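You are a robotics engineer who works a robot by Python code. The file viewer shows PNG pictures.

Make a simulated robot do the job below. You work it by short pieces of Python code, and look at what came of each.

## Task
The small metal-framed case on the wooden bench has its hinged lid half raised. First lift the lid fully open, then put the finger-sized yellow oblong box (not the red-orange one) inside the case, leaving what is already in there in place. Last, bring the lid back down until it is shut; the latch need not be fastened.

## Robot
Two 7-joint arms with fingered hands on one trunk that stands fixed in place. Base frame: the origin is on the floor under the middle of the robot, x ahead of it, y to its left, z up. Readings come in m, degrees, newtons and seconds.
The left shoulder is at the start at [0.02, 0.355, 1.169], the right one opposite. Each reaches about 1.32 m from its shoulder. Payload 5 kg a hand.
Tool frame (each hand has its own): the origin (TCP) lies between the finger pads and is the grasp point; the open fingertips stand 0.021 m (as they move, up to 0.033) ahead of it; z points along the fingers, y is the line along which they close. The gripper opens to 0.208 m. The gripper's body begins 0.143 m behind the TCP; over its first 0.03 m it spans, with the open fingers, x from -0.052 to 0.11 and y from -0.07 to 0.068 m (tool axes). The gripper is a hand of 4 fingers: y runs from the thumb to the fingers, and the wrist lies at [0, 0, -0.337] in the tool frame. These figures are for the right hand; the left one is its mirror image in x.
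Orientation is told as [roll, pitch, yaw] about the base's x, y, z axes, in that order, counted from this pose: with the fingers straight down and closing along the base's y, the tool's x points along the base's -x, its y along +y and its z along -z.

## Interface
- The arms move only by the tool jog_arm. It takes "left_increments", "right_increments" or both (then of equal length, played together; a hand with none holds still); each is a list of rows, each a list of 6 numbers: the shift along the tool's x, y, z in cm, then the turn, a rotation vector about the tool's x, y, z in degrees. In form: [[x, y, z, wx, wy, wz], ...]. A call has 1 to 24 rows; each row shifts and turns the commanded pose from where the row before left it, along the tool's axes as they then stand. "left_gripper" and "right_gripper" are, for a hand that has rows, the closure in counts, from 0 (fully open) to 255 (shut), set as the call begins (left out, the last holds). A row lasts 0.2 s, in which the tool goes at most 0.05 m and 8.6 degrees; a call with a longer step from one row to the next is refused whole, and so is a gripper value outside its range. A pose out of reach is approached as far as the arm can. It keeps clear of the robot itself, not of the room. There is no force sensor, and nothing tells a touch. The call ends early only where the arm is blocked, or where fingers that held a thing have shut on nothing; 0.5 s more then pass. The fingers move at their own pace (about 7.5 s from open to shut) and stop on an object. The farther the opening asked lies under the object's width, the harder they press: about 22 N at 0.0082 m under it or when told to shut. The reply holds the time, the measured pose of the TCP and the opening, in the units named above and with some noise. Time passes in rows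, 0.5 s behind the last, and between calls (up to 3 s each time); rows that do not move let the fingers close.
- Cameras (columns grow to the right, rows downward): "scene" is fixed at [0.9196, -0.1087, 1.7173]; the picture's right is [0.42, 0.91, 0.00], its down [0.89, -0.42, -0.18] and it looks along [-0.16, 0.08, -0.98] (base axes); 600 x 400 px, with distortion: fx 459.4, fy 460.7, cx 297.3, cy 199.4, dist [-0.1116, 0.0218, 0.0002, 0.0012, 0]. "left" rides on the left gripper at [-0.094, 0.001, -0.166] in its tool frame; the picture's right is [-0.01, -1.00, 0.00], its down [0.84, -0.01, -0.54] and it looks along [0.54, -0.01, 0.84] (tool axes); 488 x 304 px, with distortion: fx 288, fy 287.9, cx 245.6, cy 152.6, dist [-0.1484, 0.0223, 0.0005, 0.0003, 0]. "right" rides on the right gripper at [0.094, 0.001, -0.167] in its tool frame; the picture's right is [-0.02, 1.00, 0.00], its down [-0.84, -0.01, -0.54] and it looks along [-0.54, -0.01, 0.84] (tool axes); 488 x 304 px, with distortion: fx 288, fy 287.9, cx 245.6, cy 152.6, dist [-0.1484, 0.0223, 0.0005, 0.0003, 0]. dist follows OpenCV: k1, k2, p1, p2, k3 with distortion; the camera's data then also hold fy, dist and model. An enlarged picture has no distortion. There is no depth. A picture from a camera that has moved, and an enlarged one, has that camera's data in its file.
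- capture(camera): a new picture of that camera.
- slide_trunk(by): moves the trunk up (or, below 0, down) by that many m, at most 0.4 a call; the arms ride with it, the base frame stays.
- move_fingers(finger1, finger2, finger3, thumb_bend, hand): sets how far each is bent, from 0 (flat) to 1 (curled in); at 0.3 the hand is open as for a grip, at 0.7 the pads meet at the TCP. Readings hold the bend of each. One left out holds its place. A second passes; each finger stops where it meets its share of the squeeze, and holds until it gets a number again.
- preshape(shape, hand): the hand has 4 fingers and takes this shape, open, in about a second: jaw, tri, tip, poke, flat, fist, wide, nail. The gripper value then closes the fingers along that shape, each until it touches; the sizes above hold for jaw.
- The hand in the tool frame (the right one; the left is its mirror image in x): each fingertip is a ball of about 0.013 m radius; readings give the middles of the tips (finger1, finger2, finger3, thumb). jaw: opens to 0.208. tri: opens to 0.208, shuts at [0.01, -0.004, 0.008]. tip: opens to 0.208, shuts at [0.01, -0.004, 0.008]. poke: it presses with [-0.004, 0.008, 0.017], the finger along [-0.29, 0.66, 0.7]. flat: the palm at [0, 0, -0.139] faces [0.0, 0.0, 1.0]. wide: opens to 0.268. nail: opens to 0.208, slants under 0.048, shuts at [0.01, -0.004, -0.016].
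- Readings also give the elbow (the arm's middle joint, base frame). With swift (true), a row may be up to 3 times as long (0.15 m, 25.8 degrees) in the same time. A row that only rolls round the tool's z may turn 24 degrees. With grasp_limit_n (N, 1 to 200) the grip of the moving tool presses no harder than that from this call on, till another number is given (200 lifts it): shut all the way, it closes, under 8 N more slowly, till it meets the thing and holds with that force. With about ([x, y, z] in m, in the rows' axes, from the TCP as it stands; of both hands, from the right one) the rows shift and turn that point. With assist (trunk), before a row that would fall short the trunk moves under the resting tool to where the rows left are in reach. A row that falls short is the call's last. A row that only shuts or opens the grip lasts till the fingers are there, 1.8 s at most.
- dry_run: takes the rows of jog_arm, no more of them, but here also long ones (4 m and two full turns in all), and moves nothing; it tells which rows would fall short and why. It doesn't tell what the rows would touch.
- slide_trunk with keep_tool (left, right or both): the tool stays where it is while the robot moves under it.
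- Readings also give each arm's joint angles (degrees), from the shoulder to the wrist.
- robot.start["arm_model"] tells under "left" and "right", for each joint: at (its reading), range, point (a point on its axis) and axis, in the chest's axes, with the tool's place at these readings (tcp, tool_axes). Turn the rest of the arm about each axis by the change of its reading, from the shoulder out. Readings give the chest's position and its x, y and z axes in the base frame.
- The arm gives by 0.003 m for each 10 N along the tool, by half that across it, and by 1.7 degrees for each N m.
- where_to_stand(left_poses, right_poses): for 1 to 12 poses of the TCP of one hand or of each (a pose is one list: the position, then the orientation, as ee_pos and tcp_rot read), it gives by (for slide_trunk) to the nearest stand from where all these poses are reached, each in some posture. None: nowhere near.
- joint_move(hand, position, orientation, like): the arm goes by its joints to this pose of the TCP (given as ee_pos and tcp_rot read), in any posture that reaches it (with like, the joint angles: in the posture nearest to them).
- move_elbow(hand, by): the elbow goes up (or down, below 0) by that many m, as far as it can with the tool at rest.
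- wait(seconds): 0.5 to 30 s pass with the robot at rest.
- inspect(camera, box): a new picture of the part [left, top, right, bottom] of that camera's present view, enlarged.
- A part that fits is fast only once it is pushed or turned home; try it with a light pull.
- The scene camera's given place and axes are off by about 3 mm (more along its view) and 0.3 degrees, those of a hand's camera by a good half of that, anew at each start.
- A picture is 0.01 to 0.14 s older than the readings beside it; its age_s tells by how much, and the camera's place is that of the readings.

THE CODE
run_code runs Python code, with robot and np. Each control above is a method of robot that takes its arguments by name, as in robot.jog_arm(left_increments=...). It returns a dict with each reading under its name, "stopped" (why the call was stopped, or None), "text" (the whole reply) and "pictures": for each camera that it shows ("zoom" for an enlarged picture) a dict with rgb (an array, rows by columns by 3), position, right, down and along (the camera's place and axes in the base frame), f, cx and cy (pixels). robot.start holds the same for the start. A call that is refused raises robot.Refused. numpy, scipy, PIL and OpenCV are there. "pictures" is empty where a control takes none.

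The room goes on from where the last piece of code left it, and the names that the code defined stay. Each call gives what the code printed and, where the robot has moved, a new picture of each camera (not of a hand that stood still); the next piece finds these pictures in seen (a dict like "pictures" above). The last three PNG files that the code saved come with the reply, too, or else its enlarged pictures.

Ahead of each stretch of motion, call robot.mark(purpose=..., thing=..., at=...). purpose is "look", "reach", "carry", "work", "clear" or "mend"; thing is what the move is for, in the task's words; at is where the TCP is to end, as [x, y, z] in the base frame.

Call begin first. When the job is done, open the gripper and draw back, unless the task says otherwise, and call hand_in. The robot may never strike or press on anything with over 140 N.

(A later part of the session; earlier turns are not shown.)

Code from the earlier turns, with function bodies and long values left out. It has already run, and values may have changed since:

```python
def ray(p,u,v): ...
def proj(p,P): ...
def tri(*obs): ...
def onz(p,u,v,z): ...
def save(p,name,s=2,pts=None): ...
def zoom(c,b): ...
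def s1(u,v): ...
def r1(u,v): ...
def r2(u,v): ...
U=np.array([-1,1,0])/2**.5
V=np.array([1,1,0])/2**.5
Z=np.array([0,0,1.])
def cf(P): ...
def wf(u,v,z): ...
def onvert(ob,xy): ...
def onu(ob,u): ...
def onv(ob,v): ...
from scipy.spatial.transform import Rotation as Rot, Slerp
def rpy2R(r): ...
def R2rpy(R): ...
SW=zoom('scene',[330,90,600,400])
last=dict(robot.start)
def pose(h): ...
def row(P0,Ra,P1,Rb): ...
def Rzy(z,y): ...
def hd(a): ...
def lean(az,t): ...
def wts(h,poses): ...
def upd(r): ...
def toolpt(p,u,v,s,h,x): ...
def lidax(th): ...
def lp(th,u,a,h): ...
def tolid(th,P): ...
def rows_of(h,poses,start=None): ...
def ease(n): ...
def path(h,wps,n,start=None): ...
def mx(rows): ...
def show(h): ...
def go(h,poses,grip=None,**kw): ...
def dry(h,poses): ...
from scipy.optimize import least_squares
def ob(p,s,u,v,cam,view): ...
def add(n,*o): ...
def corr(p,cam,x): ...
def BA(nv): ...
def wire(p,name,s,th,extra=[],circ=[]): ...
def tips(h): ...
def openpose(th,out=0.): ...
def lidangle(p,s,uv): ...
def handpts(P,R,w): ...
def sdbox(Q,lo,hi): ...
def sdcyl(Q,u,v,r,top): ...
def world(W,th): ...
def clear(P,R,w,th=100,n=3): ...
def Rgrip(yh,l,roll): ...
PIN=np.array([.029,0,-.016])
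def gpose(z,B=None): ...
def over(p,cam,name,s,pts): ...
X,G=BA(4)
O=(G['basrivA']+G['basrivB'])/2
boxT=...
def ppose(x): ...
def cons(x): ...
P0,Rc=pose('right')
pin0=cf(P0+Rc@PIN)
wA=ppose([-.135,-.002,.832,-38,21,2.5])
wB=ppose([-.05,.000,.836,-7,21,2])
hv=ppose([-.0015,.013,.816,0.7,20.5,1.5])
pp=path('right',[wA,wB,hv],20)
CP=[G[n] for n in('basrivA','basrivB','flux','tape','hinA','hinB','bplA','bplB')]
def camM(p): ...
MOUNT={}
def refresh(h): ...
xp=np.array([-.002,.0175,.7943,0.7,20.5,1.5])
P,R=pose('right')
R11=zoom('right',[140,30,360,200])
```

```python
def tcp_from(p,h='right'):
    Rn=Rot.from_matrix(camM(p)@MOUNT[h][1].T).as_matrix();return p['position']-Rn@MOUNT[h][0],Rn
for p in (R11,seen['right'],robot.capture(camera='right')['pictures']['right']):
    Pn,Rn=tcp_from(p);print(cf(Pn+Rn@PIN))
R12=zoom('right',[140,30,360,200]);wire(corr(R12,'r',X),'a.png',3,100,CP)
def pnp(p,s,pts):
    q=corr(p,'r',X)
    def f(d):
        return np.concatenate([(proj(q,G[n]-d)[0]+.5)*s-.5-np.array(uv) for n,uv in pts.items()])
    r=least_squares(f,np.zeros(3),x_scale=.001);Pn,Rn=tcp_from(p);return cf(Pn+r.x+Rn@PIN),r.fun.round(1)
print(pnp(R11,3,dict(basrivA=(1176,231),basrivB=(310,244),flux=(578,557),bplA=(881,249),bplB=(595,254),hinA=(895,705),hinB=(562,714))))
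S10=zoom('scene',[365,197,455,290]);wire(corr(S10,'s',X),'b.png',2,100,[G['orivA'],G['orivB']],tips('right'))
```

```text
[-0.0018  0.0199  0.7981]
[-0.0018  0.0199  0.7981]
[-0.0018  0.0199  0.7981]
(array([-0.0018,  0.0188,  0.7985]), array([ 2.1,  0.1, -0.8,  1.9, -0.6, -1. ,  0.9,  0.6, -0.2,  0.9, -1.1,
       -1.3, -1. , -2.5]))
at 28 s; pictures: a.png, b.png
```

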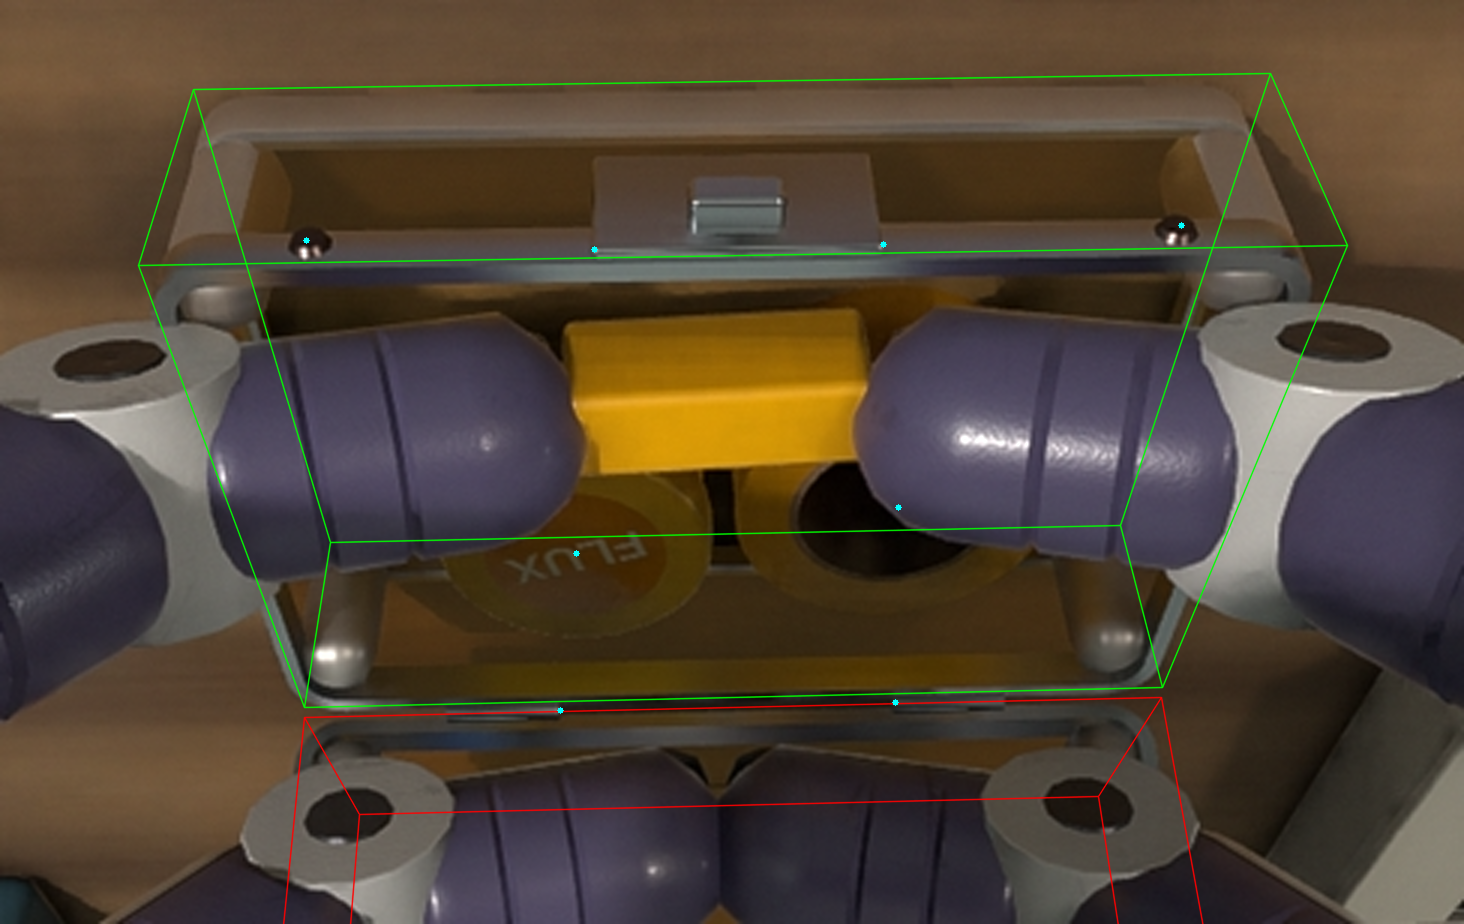

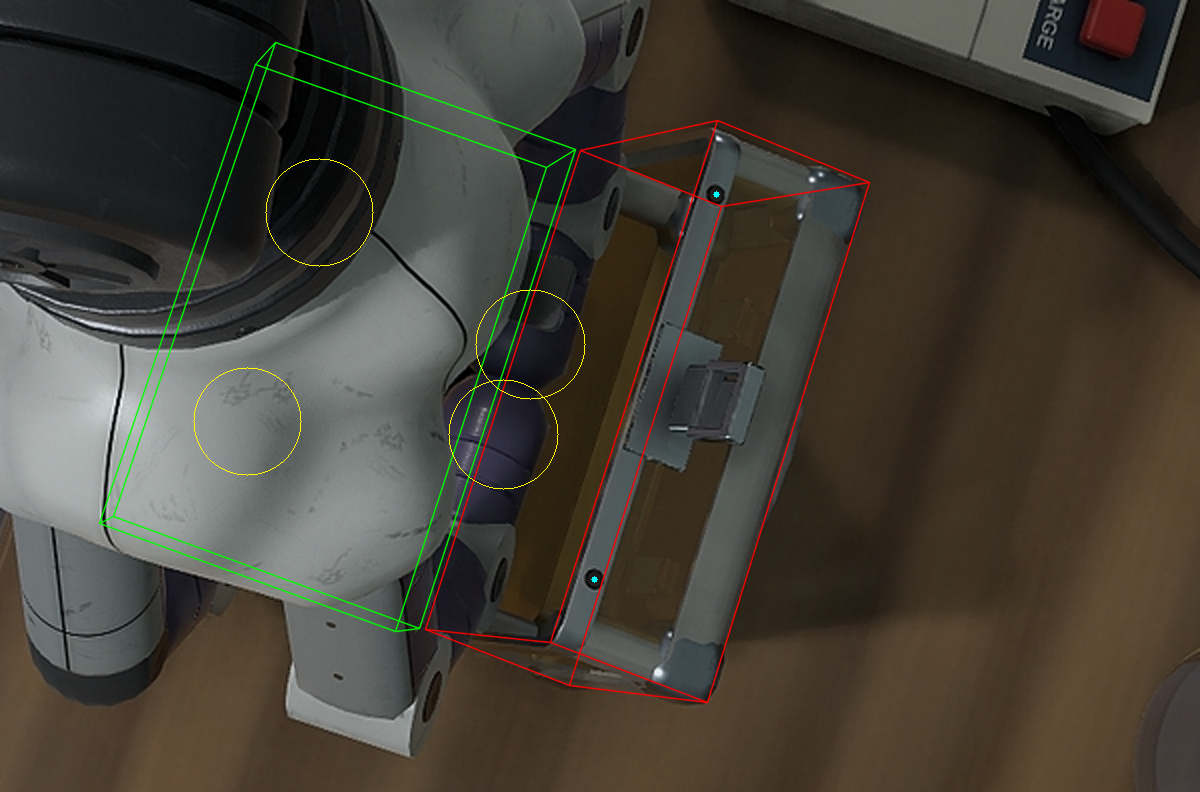

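```python
P,R=pose('right');d=R.T@(-0.0035*Z-0.0005*V)*100
upd(robot.jog_arm(right_increments=[[*map(float,d/2),0,0,0]]*2));show('right')
robot.mark(purpose='clear',thing='yellow oblong box',at=[float(x) for x in pose('right')[0]])
upd(robot.jog_arm(right_increments=[[0]*6],right_gripper=205));show('right')
R12=zoom('right',[140,30,360,200]);wire(corr(R12,'r',X),'a.png',3,100,CP)
```

```text
t 28.4 stopped None {'ee_pos': [0.9162, 0.0887, 0.7924], 'tcp_rot': [1.0, -20.5, 45.7], 'width': 0.0146, 'shape': 'nail', 'bend': [0.69, 0.75, 0.75, 0.55], 'fingertips': [[0.0283, 0.0278, -0.0149], [-0.029, 0.0109, -0.0159], [-0.0292, -0.0111, -0.0159], [0.0287, -0.0265, -0.0164]], 'joint angles': [91.4, 3.8, -101.3, 58.1, -84.9, 60.7, 98.4], 'elbow': [0.5313, -0.3532, 1.174], "joints allow a turn about the tool's z of": [70.0, -270.0]} chest [-0.0002, 0.0008, 1.1699]
tips in case frame [array([0.0236, 0.0215, 0.7969]), array([0.0074, 0.0751, 0.8176]), array([-0.0146,  0.0757,  0.8173]), array([-0.0307,  0.0216,  0.7973])]
t 29.8 stopped None {'ee_pos': [0.9154, 0.0859, 0.7935], 'tcp_rot': [0.4, -20.1, 45.8], 'width': 0.0433, 'shape': 'nail', 'bend': [0.66, 0.67, 0.67, 0.53], 'fingertips': [[0.0294, 0.0345, -0.0163], [-0.0291, 0.0329, -0.0161], [-0.0291, -0.0344, -0.0161], [0.0289, -0.0331, -0.0174]], 'joint angles': [91.7, 3.5, -101.5, 57.7, -84.9, 61.3, 98.3], 'elbow': [0.528, -0.3505, 1.1757], "joints allow a turn about the tool's z of": [70.0, -270.0]} chest [-0.0008, 0.0011, 1.1703]
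tips in case frame [array([0.029 , 0.0174, 0.7989]), array([0.0282, 0.0724, 0.8188]), array([-0.0391,  0.0735,  0.8184]), array([-0.0386,  0.0186,  0.7997])]
at 30 s; pictures: scene, right, a.png
```

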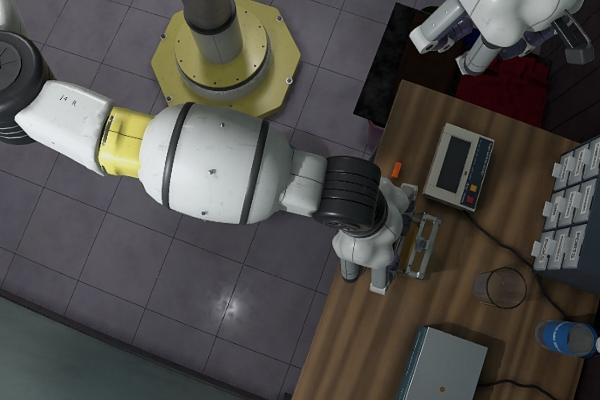

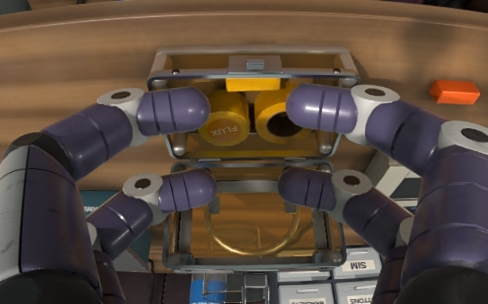

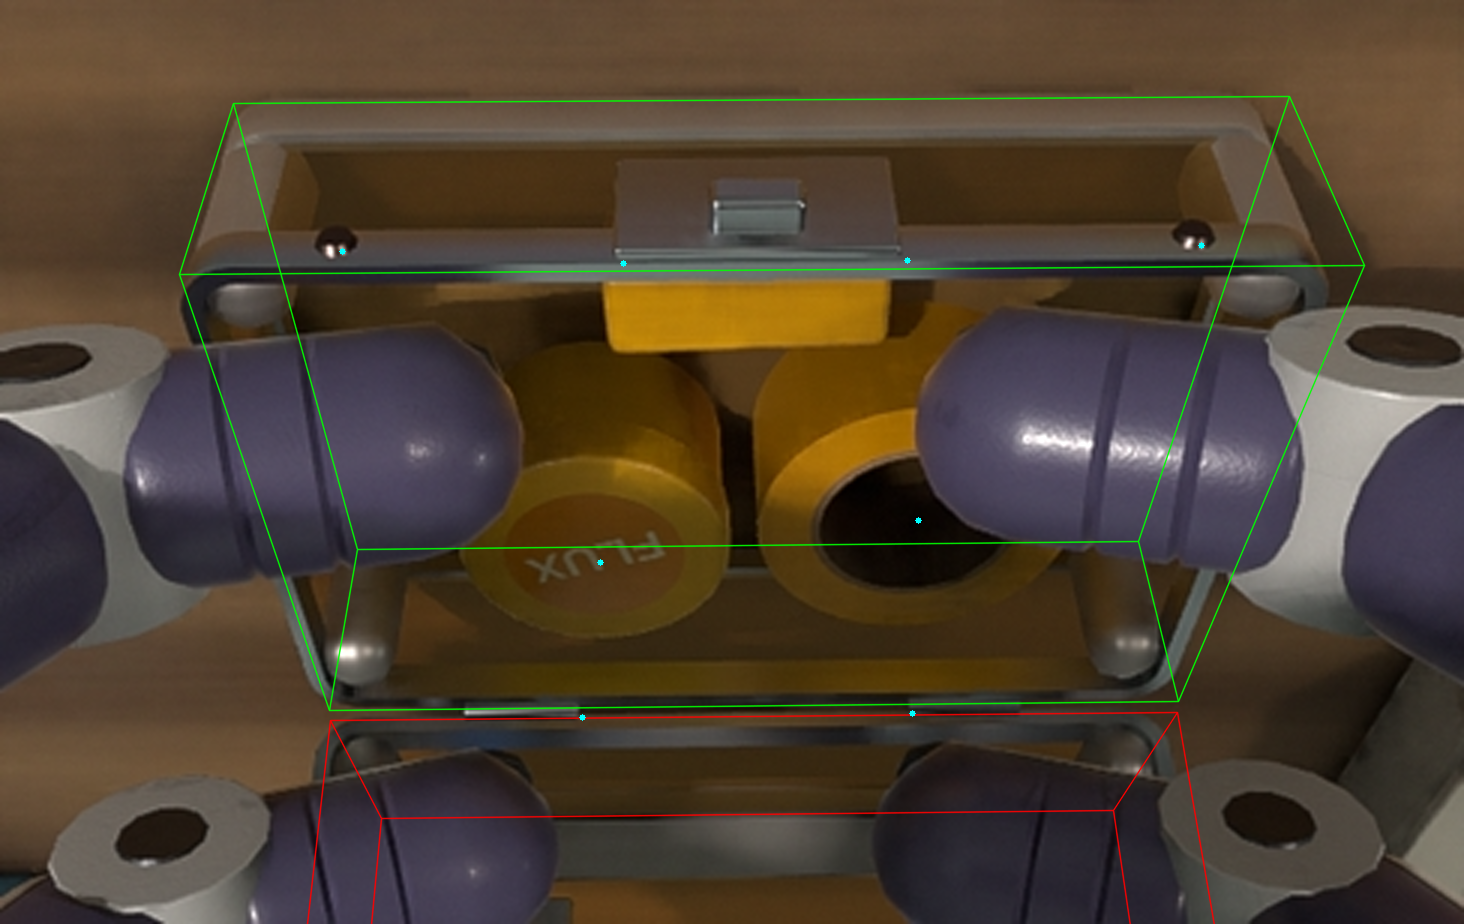

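```python
PINJ=np.array([.029,0,.008])
def jpose(Pp,l):
    R=Rzy(lean(45,l),U);return Pp-R@PINJ,R
P,R=pose('right')
robot.mark(purpose='clear',thing='yellow oblong box',at=[float(x) for x in P+0.038*Z])
go('right',[(P+Z*a-V*b,R) for a,b in [(.008,0),(.02,.001),(.033,.004),(.043,.008)]])
P1,Rc=pose('right');refresh('right');last['right_ee_pos']=list((P1+pose('right')[0])/2)
robot.mark(purpose='reach',thing='lid of the case',at=[float(x) for x in jpose(lp(100,0,.058,.018),25)[0]])
go('right',path('right',[jpose(wf(0,.012,.85),25)],15),grip=74)
R13=zoom('right',[100,0,400,230]);wire(corr(R13,'r',X),'a.png',3,100,CP,tips('right'))
```

```text
t 31.1 stopped None {'ee_pos': [0.9102, 0.0816, 0.8286], 'tcp_rot': [1.7, -20.5, 45.4], 'width': 0.0411, 'shape': 'nail', 'bend': [0.67, 0.67, 0.67, 0.53], 'fingertips': [[0.0288, 0.0327, -0.0163], [-0.0291, 0.0329, -0.0161], [-0.0291, -0.033, -0.016], [0.0294, -0.0339, -0.0155]], 'joint angles': [93.7, 5.6, -100.2, 60.7, -83.8, 62.7, 99.2], 'elbow': [0.5311, -0.3675, 1.1964], "joints allow a turn about the tool's z of": [70.0, -270.0]} chest [0.0002, 0.0003, 1.1695]
tips in case frame [array([0.0277, 0.0112, 0.8347]), array([0.0283, 0.0655, 0.8548]), array([-0.0376,  0.0667,  0.8529]), array([-0.0388,  0.0121,  0.8319])]
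err mm [ 0.4569  1.3569 -7.9   ]
settled by mm [-1.5519 -0.8383  1.1658]
t 34.5 stopped None {'ee_pos': [0.9009, 0.0766, 0.8709], 'tcp_rot': [-0.1, -24.9, 45.2], 'width': 0.146, 'shape': 'nail', 'bend': [0.42, 0.42, 0.42, 0.42], 'fingertips': [[0.0289, 0.0862, 0.0088], [-0.0292, 0.0856, 0.0079], [-0.0297, -0.0863, 0.0093], [0.0293, -0.0876, 0.0092]], 'joint angles': [96.7, 9.5, -100.3, 69.4, -87.3, 59.8, 105.8], 'elbow': [0.5258, -0.4053, 1.2206], "joints allow a turn about the tool's z of": [70.0, -270.0]} chest [-0.0002, 0.0002, 1.1696]
tips in case frame [array([0.0849, 0.0116, 0.8506]), array([0.0845, 0.0639, 0.8759]), array([-0.0874,  0.0654,  0.8751]), array([-0.0889,  0.0119,  0.8504])]
err mm [ 0.4633 -1.2793  1.3936]
at 35 s; pictures: scene, right, a.png
```

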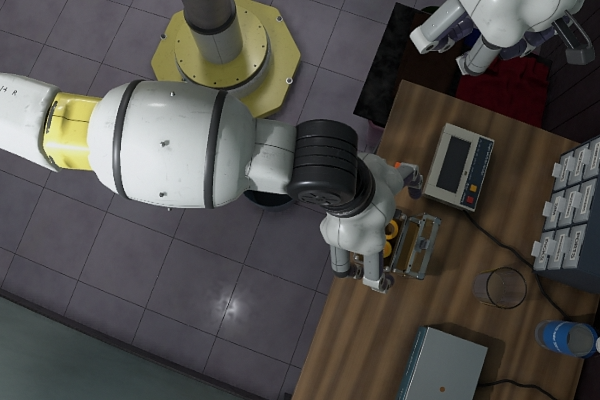

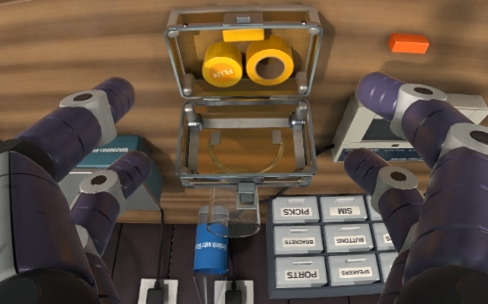

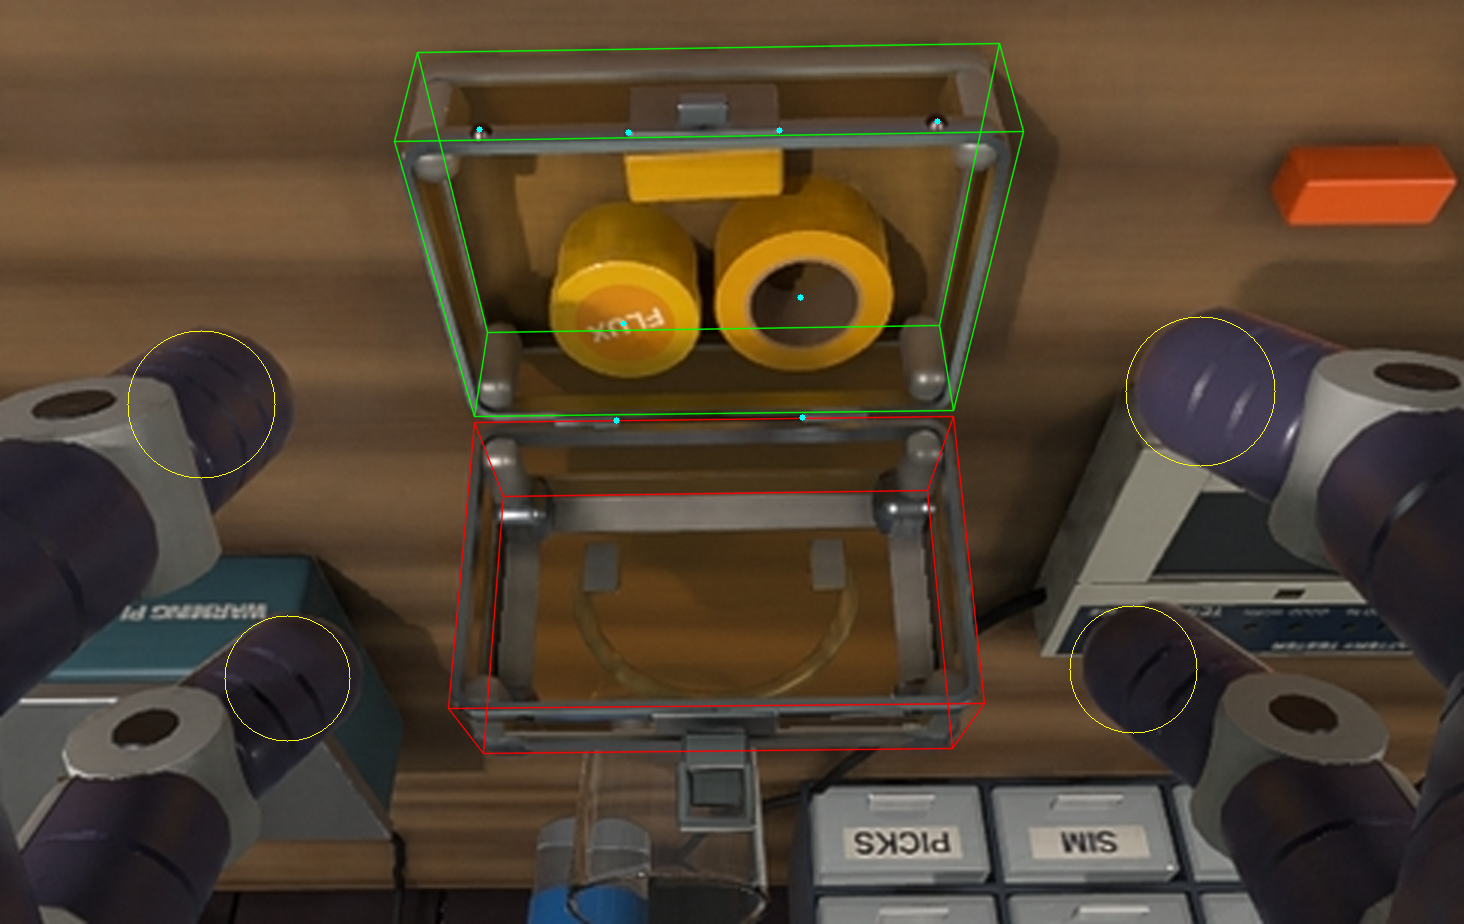

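```python
a=corr(SW,'s',X);b=corr(R13,'r',X)
for p,q in [((714,265),(1143,445)),((842,306),(1043,655))]:
    t=tri((a,p[0]/2,p[1]/2),(b,q[0]/3,q[1]/3));print(cf(t[0]),t[1])
def cpose(th,u=-.0005):
    l=np.interp(th,[-3,0,15,30,45,100],[86,86,85,82,75,25]);return jpose(lp(th,u,.060,.018),l)
for th in (100,80,60,45,30,15,0):
    P,R=cpose(th);print(th,cf(P+R@PINJ),cf(P+R@[.11,0,-.167]),cf(P+R@[.056,0,-.14]),np.linalg.norm(P-R[:,2]*.337-[.02,-.355,1.169]))
print(dry('right',[cpose(t) for t in (100,90,80,70,60,45,30,15,0,-2)]))
Pn,Rn=tcp_from(R13);print(cf(Pn+Rn@PINJ),cf(pose('right')[0]+Rn@PINJ))
print(pnp(R13,3,dict(basrivA=(937,123),basrivB=(481,131),flux=(625,323),bplA=(778,133),bplB=(629,135),hinA=(802,415),hinB=(616,419))),cf(Pn+Rn@PIN))
```

```text
[0.1136 0.0936 0.7904] [0.0017, 0.0017]
[0.1163 0.2069 0.7884] [0.0007, 0.0007]
100 [-0.0005  0.1056  0.8485] [-0.0005 -0.0417  0.9728] [-0.0005  0.0186  0.9712] 0.9352404753445404
80 [-0.0005  0.0848  0.8547] [-0.0005 -0.094   0.9269] [-0.0005 -0.0362  0.9442] 0.8279013767173977
60 [-0.0005  0.0631  0.8535] [-0.0005 -0.1293  0.8662] [-0.0005 -0.0797  0.9007] 0.7497838744075097
45 [-0.0005  0.0478  0.8477] [-0.0005 -0.1422  0.8147] [-0.0005 -0.1021  0.8599] 0.7220333724374811
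30 [-0.0005  0.0345  0.8381] [-0.0005 -0.15    0.7822] [-0.0005 -0.1158  0.8319] 0.7169281518173647
15 [-0.0005  0.0242  0.8254] [-0.0005 -0.1572  0.76  ] [-0.0005 -0.1256  0.8114] 0.7170608846604591
0 [-0.0005  0.0175  0.8105] [-0.0005 -0.1627  0.7419] [-0.0005 -0.132   0.7939] 0.719511445677812
every row is in reach
right fingertips at the last pose, as now bent (base frame): [[0.827, 0.128, 0.808], [0.83, 0.13, 0.866], [0.952, 0.009, 0.865], [0.949, 0.005, 0.807]]
[0.003  0.0106 0.8518] [-0.0013  0.0114  0.8515]
(array([ 0.003 , -0.0008,  0.875 ]), array([-1.5,  0.4,  0.7, -0.5, -0.4, -0.2,  0.5, -0.9,  0.1, -0.6,  0.1,
        1.7,  0.6,  0.7])) [0.0031 0.0005 0.8736]
at 35 s; pictures: scene
```

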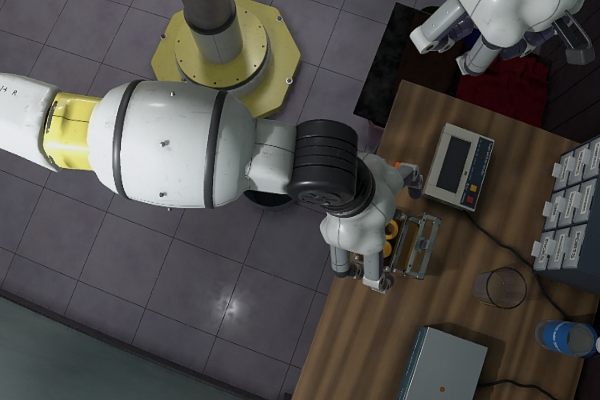

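```python
Rn=pose('right')[1];last['right_ee_pos']=list(wf(.001,.0102,.852)-Rn@PINJ)
robot.mark(purpose='reach',thing='lid of the case',at=[float(x) for x in cpose(100)[0]])
go('right',path('right',[cpose(100)],8),grip=88)
R14=zoom('right',[100,0,400,200]);wire(corr(R14,'r',X),'a.png',3,100,CP+[G['orivA'],G['orivB'],lp(100,.06,.06,.018),lp(100,-.06,.06,.018)],tips('right'))
S11=zoom('scene',[365,180,475,310]);wire(corr(S11,'s',X),'b.png',2,100,[G['orivA'],G['orivB']],tips('right'))
Pn,Rn=tcp_from(R14);print(tolid(100,Pn+Rn@PINJ),tolid(100,pose('right')[0]+Rn@PINJ))
```

```text
t 36.5 stopped None {'ee_pos': [0.9712, 0.1446, 0.8649], 'tcp_rot': [0.5, -24.7, 44.8], 'width': 0.1345, 'shape': 'nail', 'bend': [0.44, 0.44, 0.44, 0.45], 'fingertips': [[0.0292, 0.0813, 0.0092], [-0.0288, 0.0802, 0.0095], [-0.0291, -0.0805, 0.0091], [0.0286, -0.0807, 0.0083]], 'joint angles': [92.9, -5.0, -97.1, 42.2, -83.0, 62.6, 92.0], 'elbow': [0.525, -0.2733, 1.1919], "joints allow a turn about the tool's z of": [80.0, -260.0]} chest [0.0001, 0.0002, 1.1695]
tips in case frame [array([0.0786, 0.1094, 0.845 ]), array([0.0773, 0.1622, 0.8689]), array([-0.0834,  0.1624,  0.8682]), array([-0.0834,  0.1096,  0.8448])]
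err mm [ 4.1924  0.8569 -3.0692]
[-0.0001  0.0573  0.0203] [-0.0027  0.0577  0.0219]
at 37 s; pictures: scene, right, a.png, b.png
```

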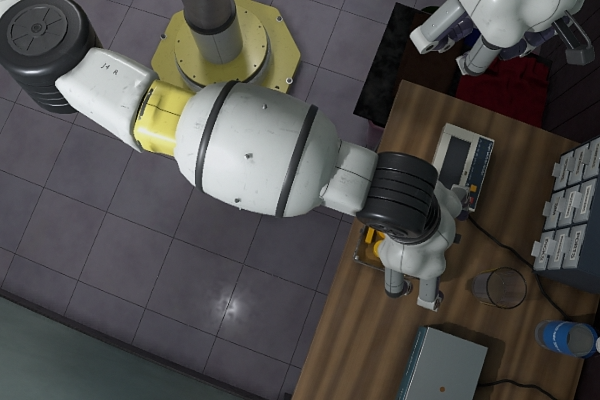

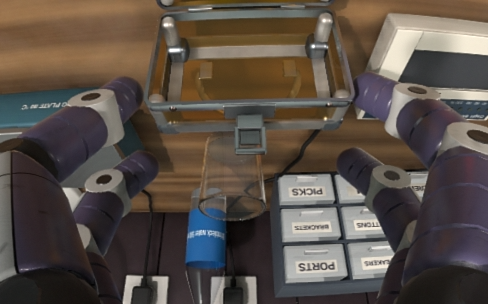

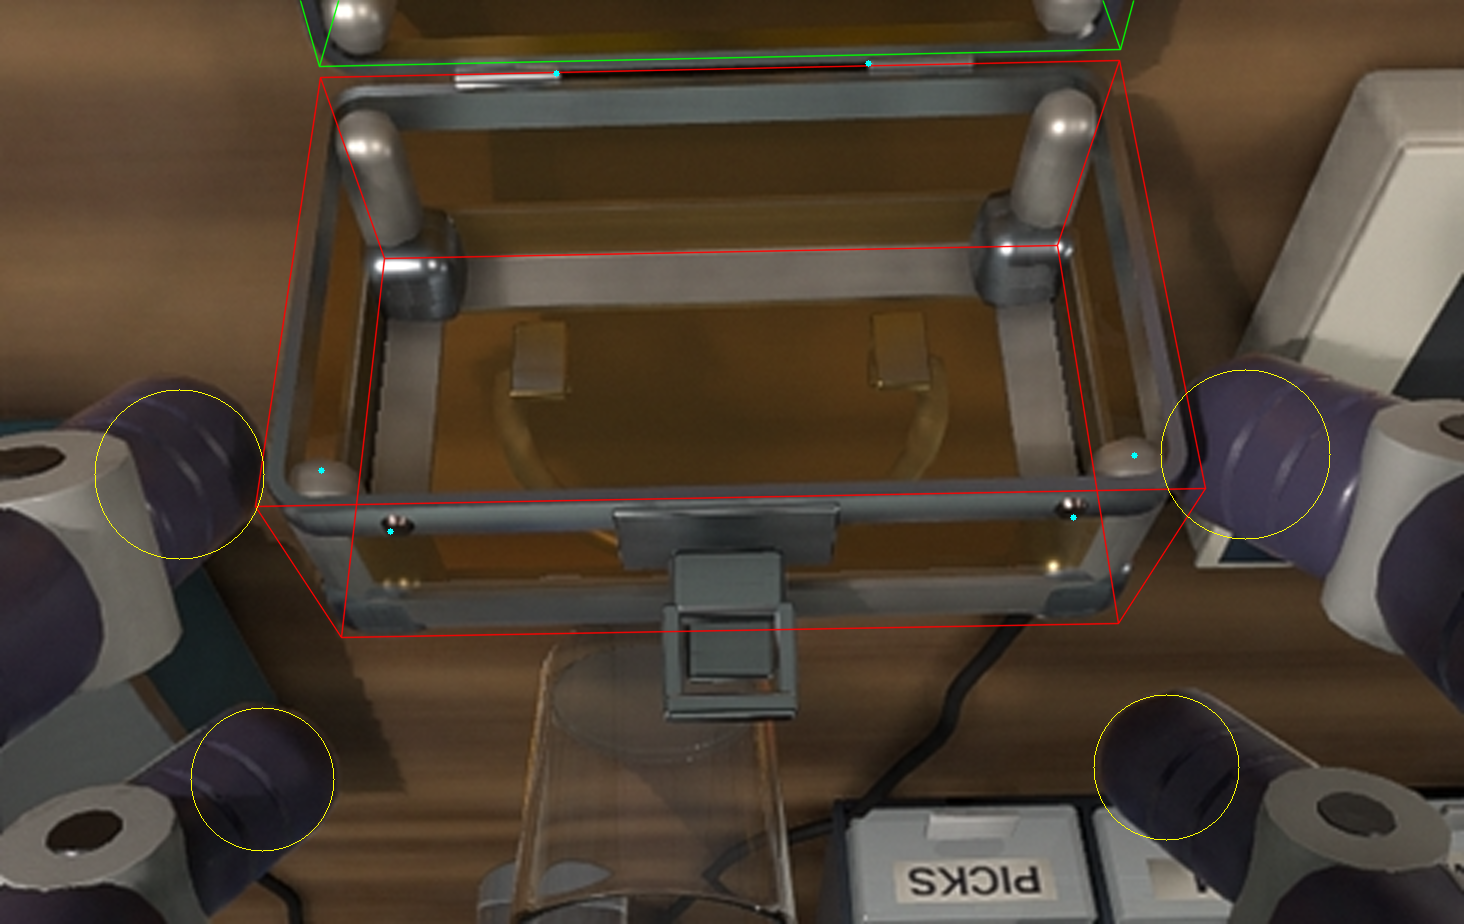

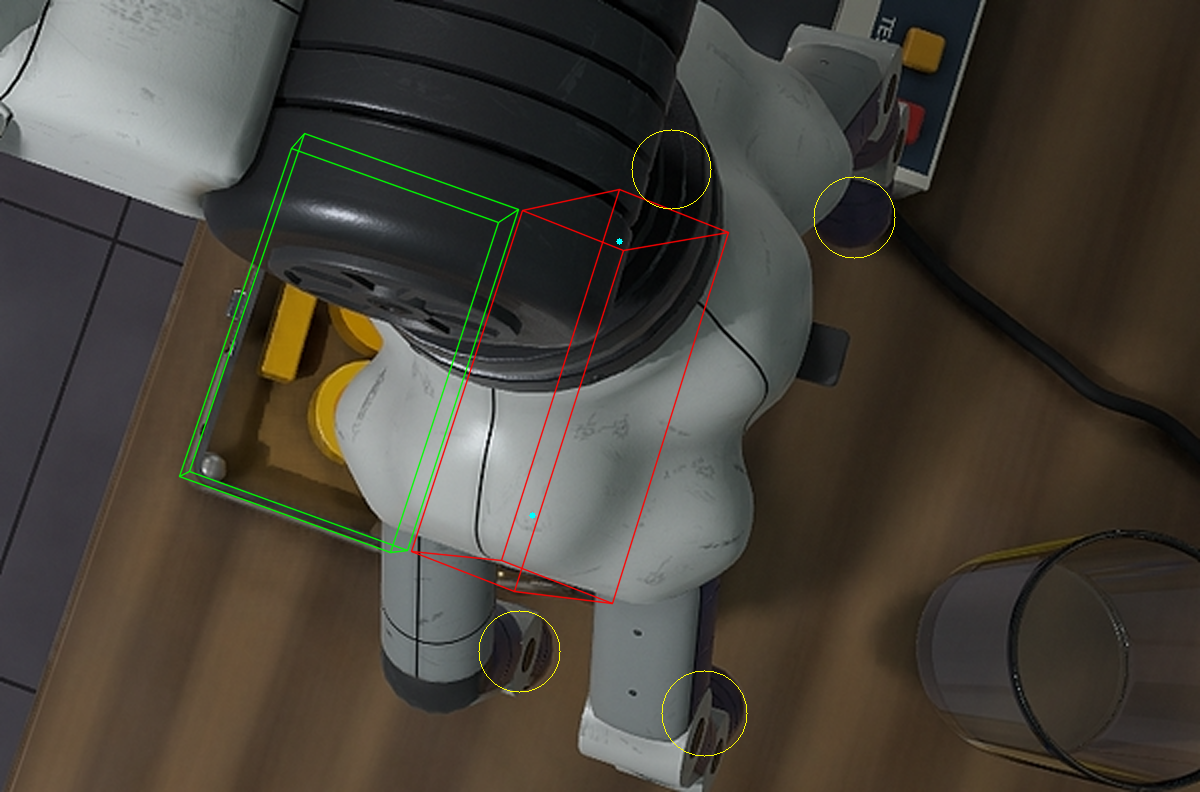

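```python
upd(robot.jog_arm(right_increments=[[0,.2,0,0,0,0]]+[[0]*6]*6,right_gripper=122,grasp_limit_n=3));show('right')
R15=zoom('right',[100,0,400,200]);wire(corr(R15,'r',X),'a.png',3,100,CP+[G['orivA'],G['orivB']],tips('right'))
Pn,Rn=tcp_from(R15);print(tolid(100,Pn+Rn@PINJ),tolid(100,pose('right')[0]+Rn@PINJ))
```

```text
t 38.0 stopped None {'ee_pos': [0.9686, 0.1462, 0.865], 'tcp_rot': [0.2, -25.0, 44.8], 'width': 0.1159, 'shape': 'nail', 'bend': [0.47, 0.49, 0.49, 0.47], 'fingertips': [[0.029, 0.0723, 0.0095], [-0.0291, 0.0678, 0.0092], [-0.0286, -0.0666, 0.0094], [0.0294, -0.072, 0.0087]], 'joint angles': [93.1, -4.7, -97.3, 43.3, -83.5, 62.1, 93.1], 'elbow': [0.5235, -0.2769, 1.1887], "joints allow a turn about the tool's z of": [80.0, -260.0]} chest [-0.0, 0.0002, 1.1695]
tips in case frame [array([0.0725, 0.1093, 0.8444]), array([0.0678, 0.1618, 0.8692]), array([-0.0666,  0.1612,  0.8684]), array([-0.0718,  0.1083,  0.8445])]
[0.0026 0.0594 0.0202] [0.0003 0.0576 0.0213]
at 38 s; pictures: scene, right, a.png
```

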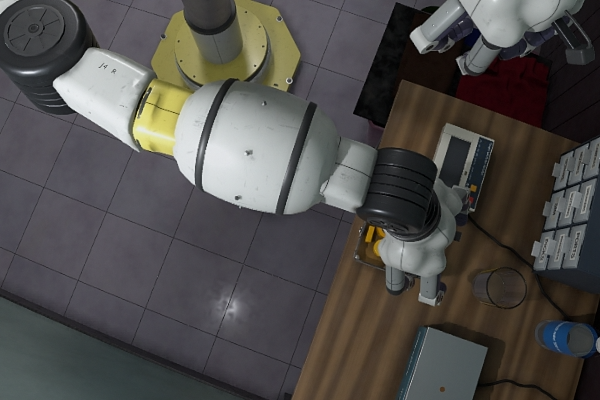

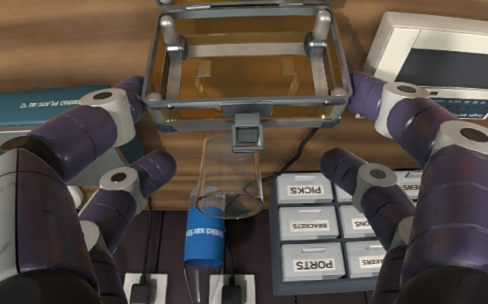

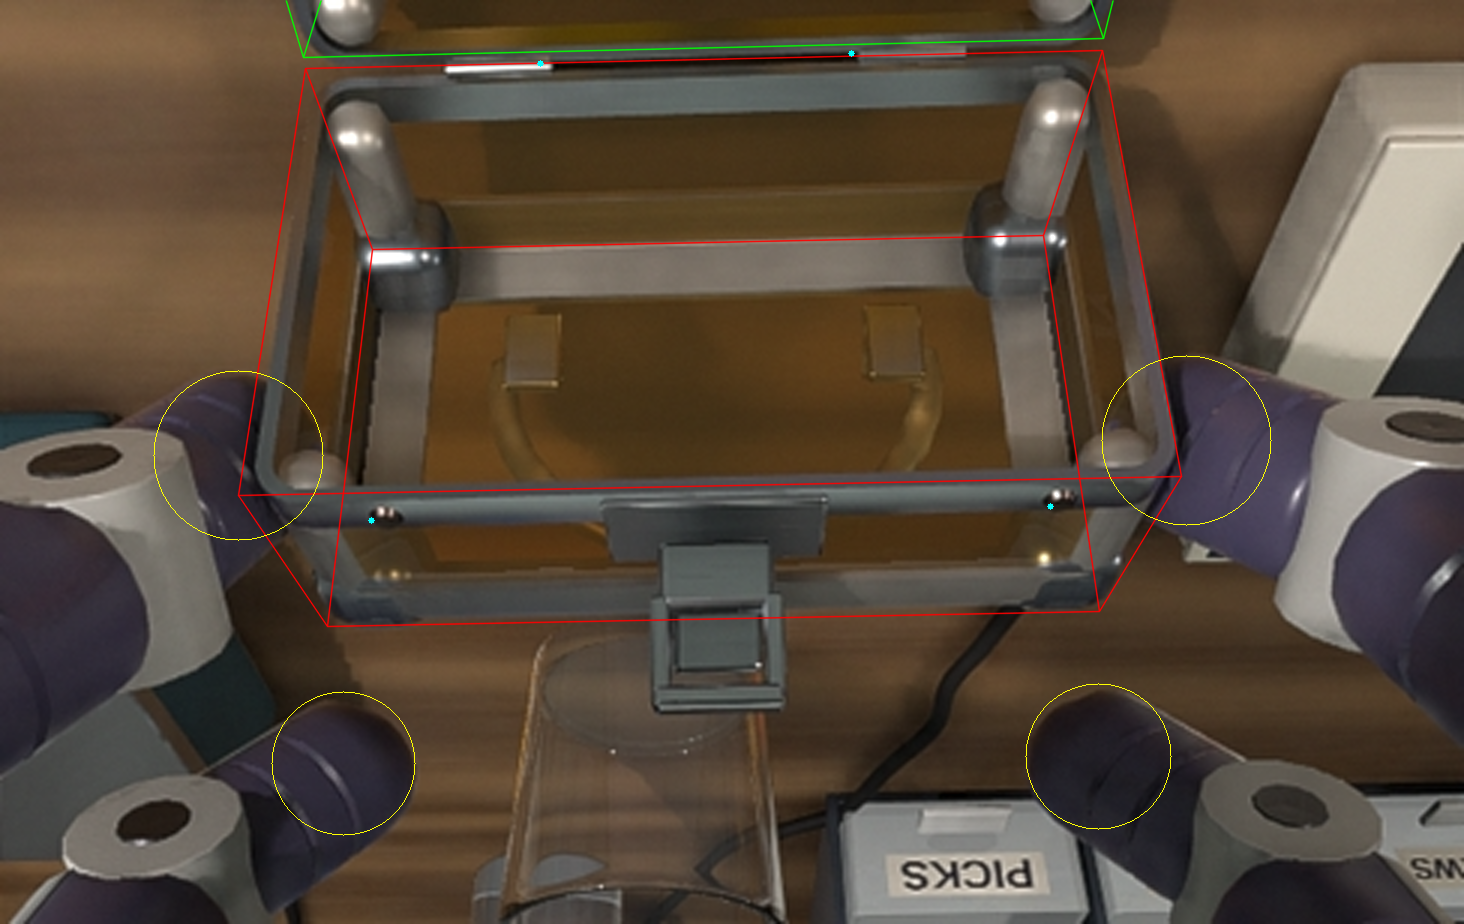

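```python
def cpose(th):
    l=np.interp(th,[-5,0,15,30,45,100],[88,88,87,84,78,25]);return jpose(lp(th,.001,.0592,.0202),l)
def arc(a,b,n,**kw):
    ps=[cpose(a+(b-a)*s) for s in ease(n)];rows=rows_of('right',ps,start=cpose(a));print(mx(rows))
    upd(robot.jog_arm(right_increments=rows,**kw));show('right');print('err',(pose('right')[0]-ps[-1][0])*1000)
robot.mark(purpose='work',thing='lid of the case',at=[float(x) for x in cpose(0)[0]])
arc(100,58,12)
R16=zoom('right',[100,0,400,200]);wire(corr(R16,'r',X),'a.png',3,58,CP,tips('right'))
S12=zoom('scene',[340,185,440,295]);wire(corr(S12,'s',X),'b.png',2,58,CP,tips('right'))
```

```text
(np.float64(0.72), np.float64(4.44))
t 40.9 stopped None {'ee_pos': [0.9231, 0.1025, 0.8837], 'tcp_rot': [0.1, -65.0, 44.8], 'width': 0.1162, 'shape': 'nail', 'bend': [0.47, 0.49, 0.49, 0.47], 'fingertips': [[0.0283, 0.0711, 0.0097], [-0.0291, 0.0678, 0.0092], [-0.0286, -0.0666, 0.0094], [0.0281, -0.0729, 0.0091]], 'joint angles': [78.9, 24.2, -91.0, 90.8, -145.4, 29.0, 141.1], 'elbow': [0.4902, -0.5291, 1.0766], "joints allow a turn about the tool's z of": [110.0, -350.0]} chest [0.0006, 0.0002, 1.1698]
tips in case frame [array([0.0725, 0.0653, 0.854 ]), array([0.0691, 0.0891, 0.9062]), array([-0.0653,  0.0888,  0.9056]), array([-0.0715,  0.0646,  0.8543])]
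err [-0.0475  0.4957  0.587 ]
at 41 s; pictures: scene, right, a.png, b.png
```

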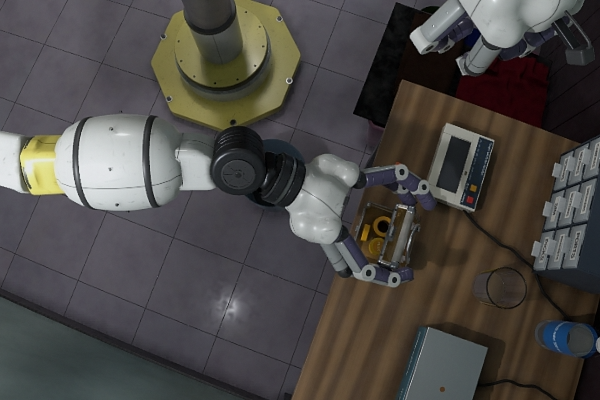

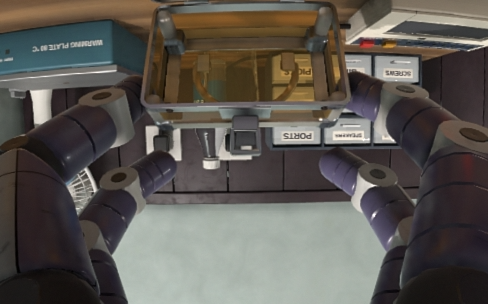

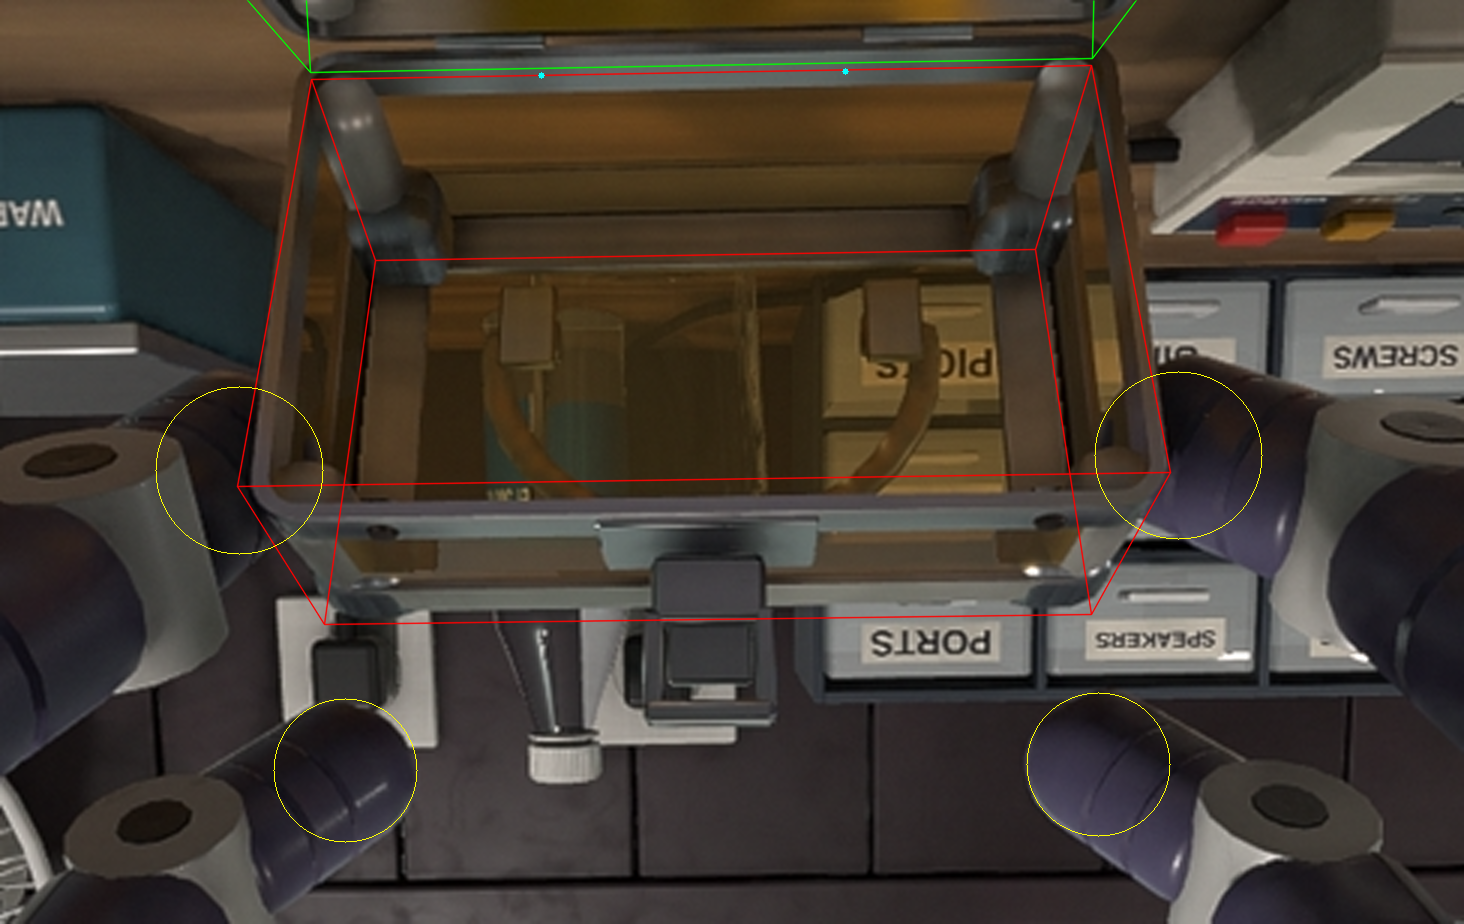

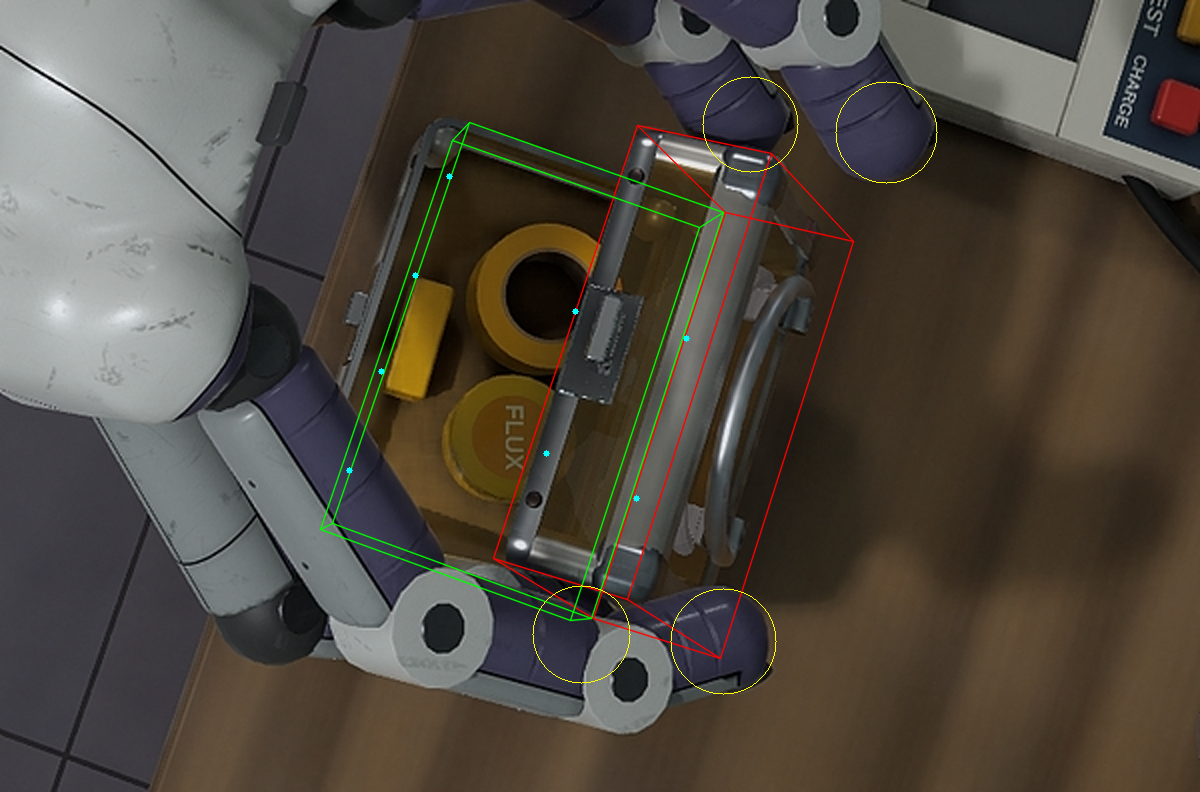

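```python
q=corr(S12,'s',X)
for n,uv in dict(basrivA=(413,165),flux=(514,437),catch=(356,308)).items():
    print(n,cf(onz(q,(uv[0]+.5)/2-.5,(uv[1]+.5)/2-.5,G[n][2]))-cf(G[n]))
b=corr(R16,'r',X)
for p1,p2 in [((636,176),(1049,521)),((534,499),(382,532))]:
    t=tri((q,(p1[0]+.5)/2-.5,(p1[1]+.5)/2-.5),(b,(p2[0]+.5)/3-.5,(p2[1]+.5)/3-.5));print('lid rivet',cf(t[0]),t[1])
print('hinge',onv((b,864/3,36/3),.067),onv((b,544/3,42/3),.067))
O0=O.copy();O=O0-0.0102*V+0.0012*U
th=lidangle(q,2,[(636,176),(534,499)]);print(th)
Pn,Rn=tcp_from(R16);print(tolid(th[0][0],Pn+Rn@PINJ),tolid(th[0][0],pose('right')[0]+Rn@PINJ))
wire(b,'a.png',3,th[0][0]);wire(q,'b.png',2,th[0][0])
```

```text
basrivA [-0.0005 -0.0107  0.    ]
flux [ 0.0012 -0.01    0.    ]
catch [ 0.0005 -0.0098  0.    ]
lid rivet [0.0464 0.0396 0.8642] [0.0001, 0.0001]
lid rivet [-0.0434  0.0407  0.8644] [0.0, 0.0]
hinge [0.0247 0.067  0.7925] [-0.0227  0.067   0.7926]
(array([66.3041, -0.0001]), array([ 2.1181,  0.8891, -2.0752, -0.8684]))
[0.0022 0.0585 0.0188] [0.0002 0.0579 0.0211]
at 41 s; pictures: a.png, b.png
```

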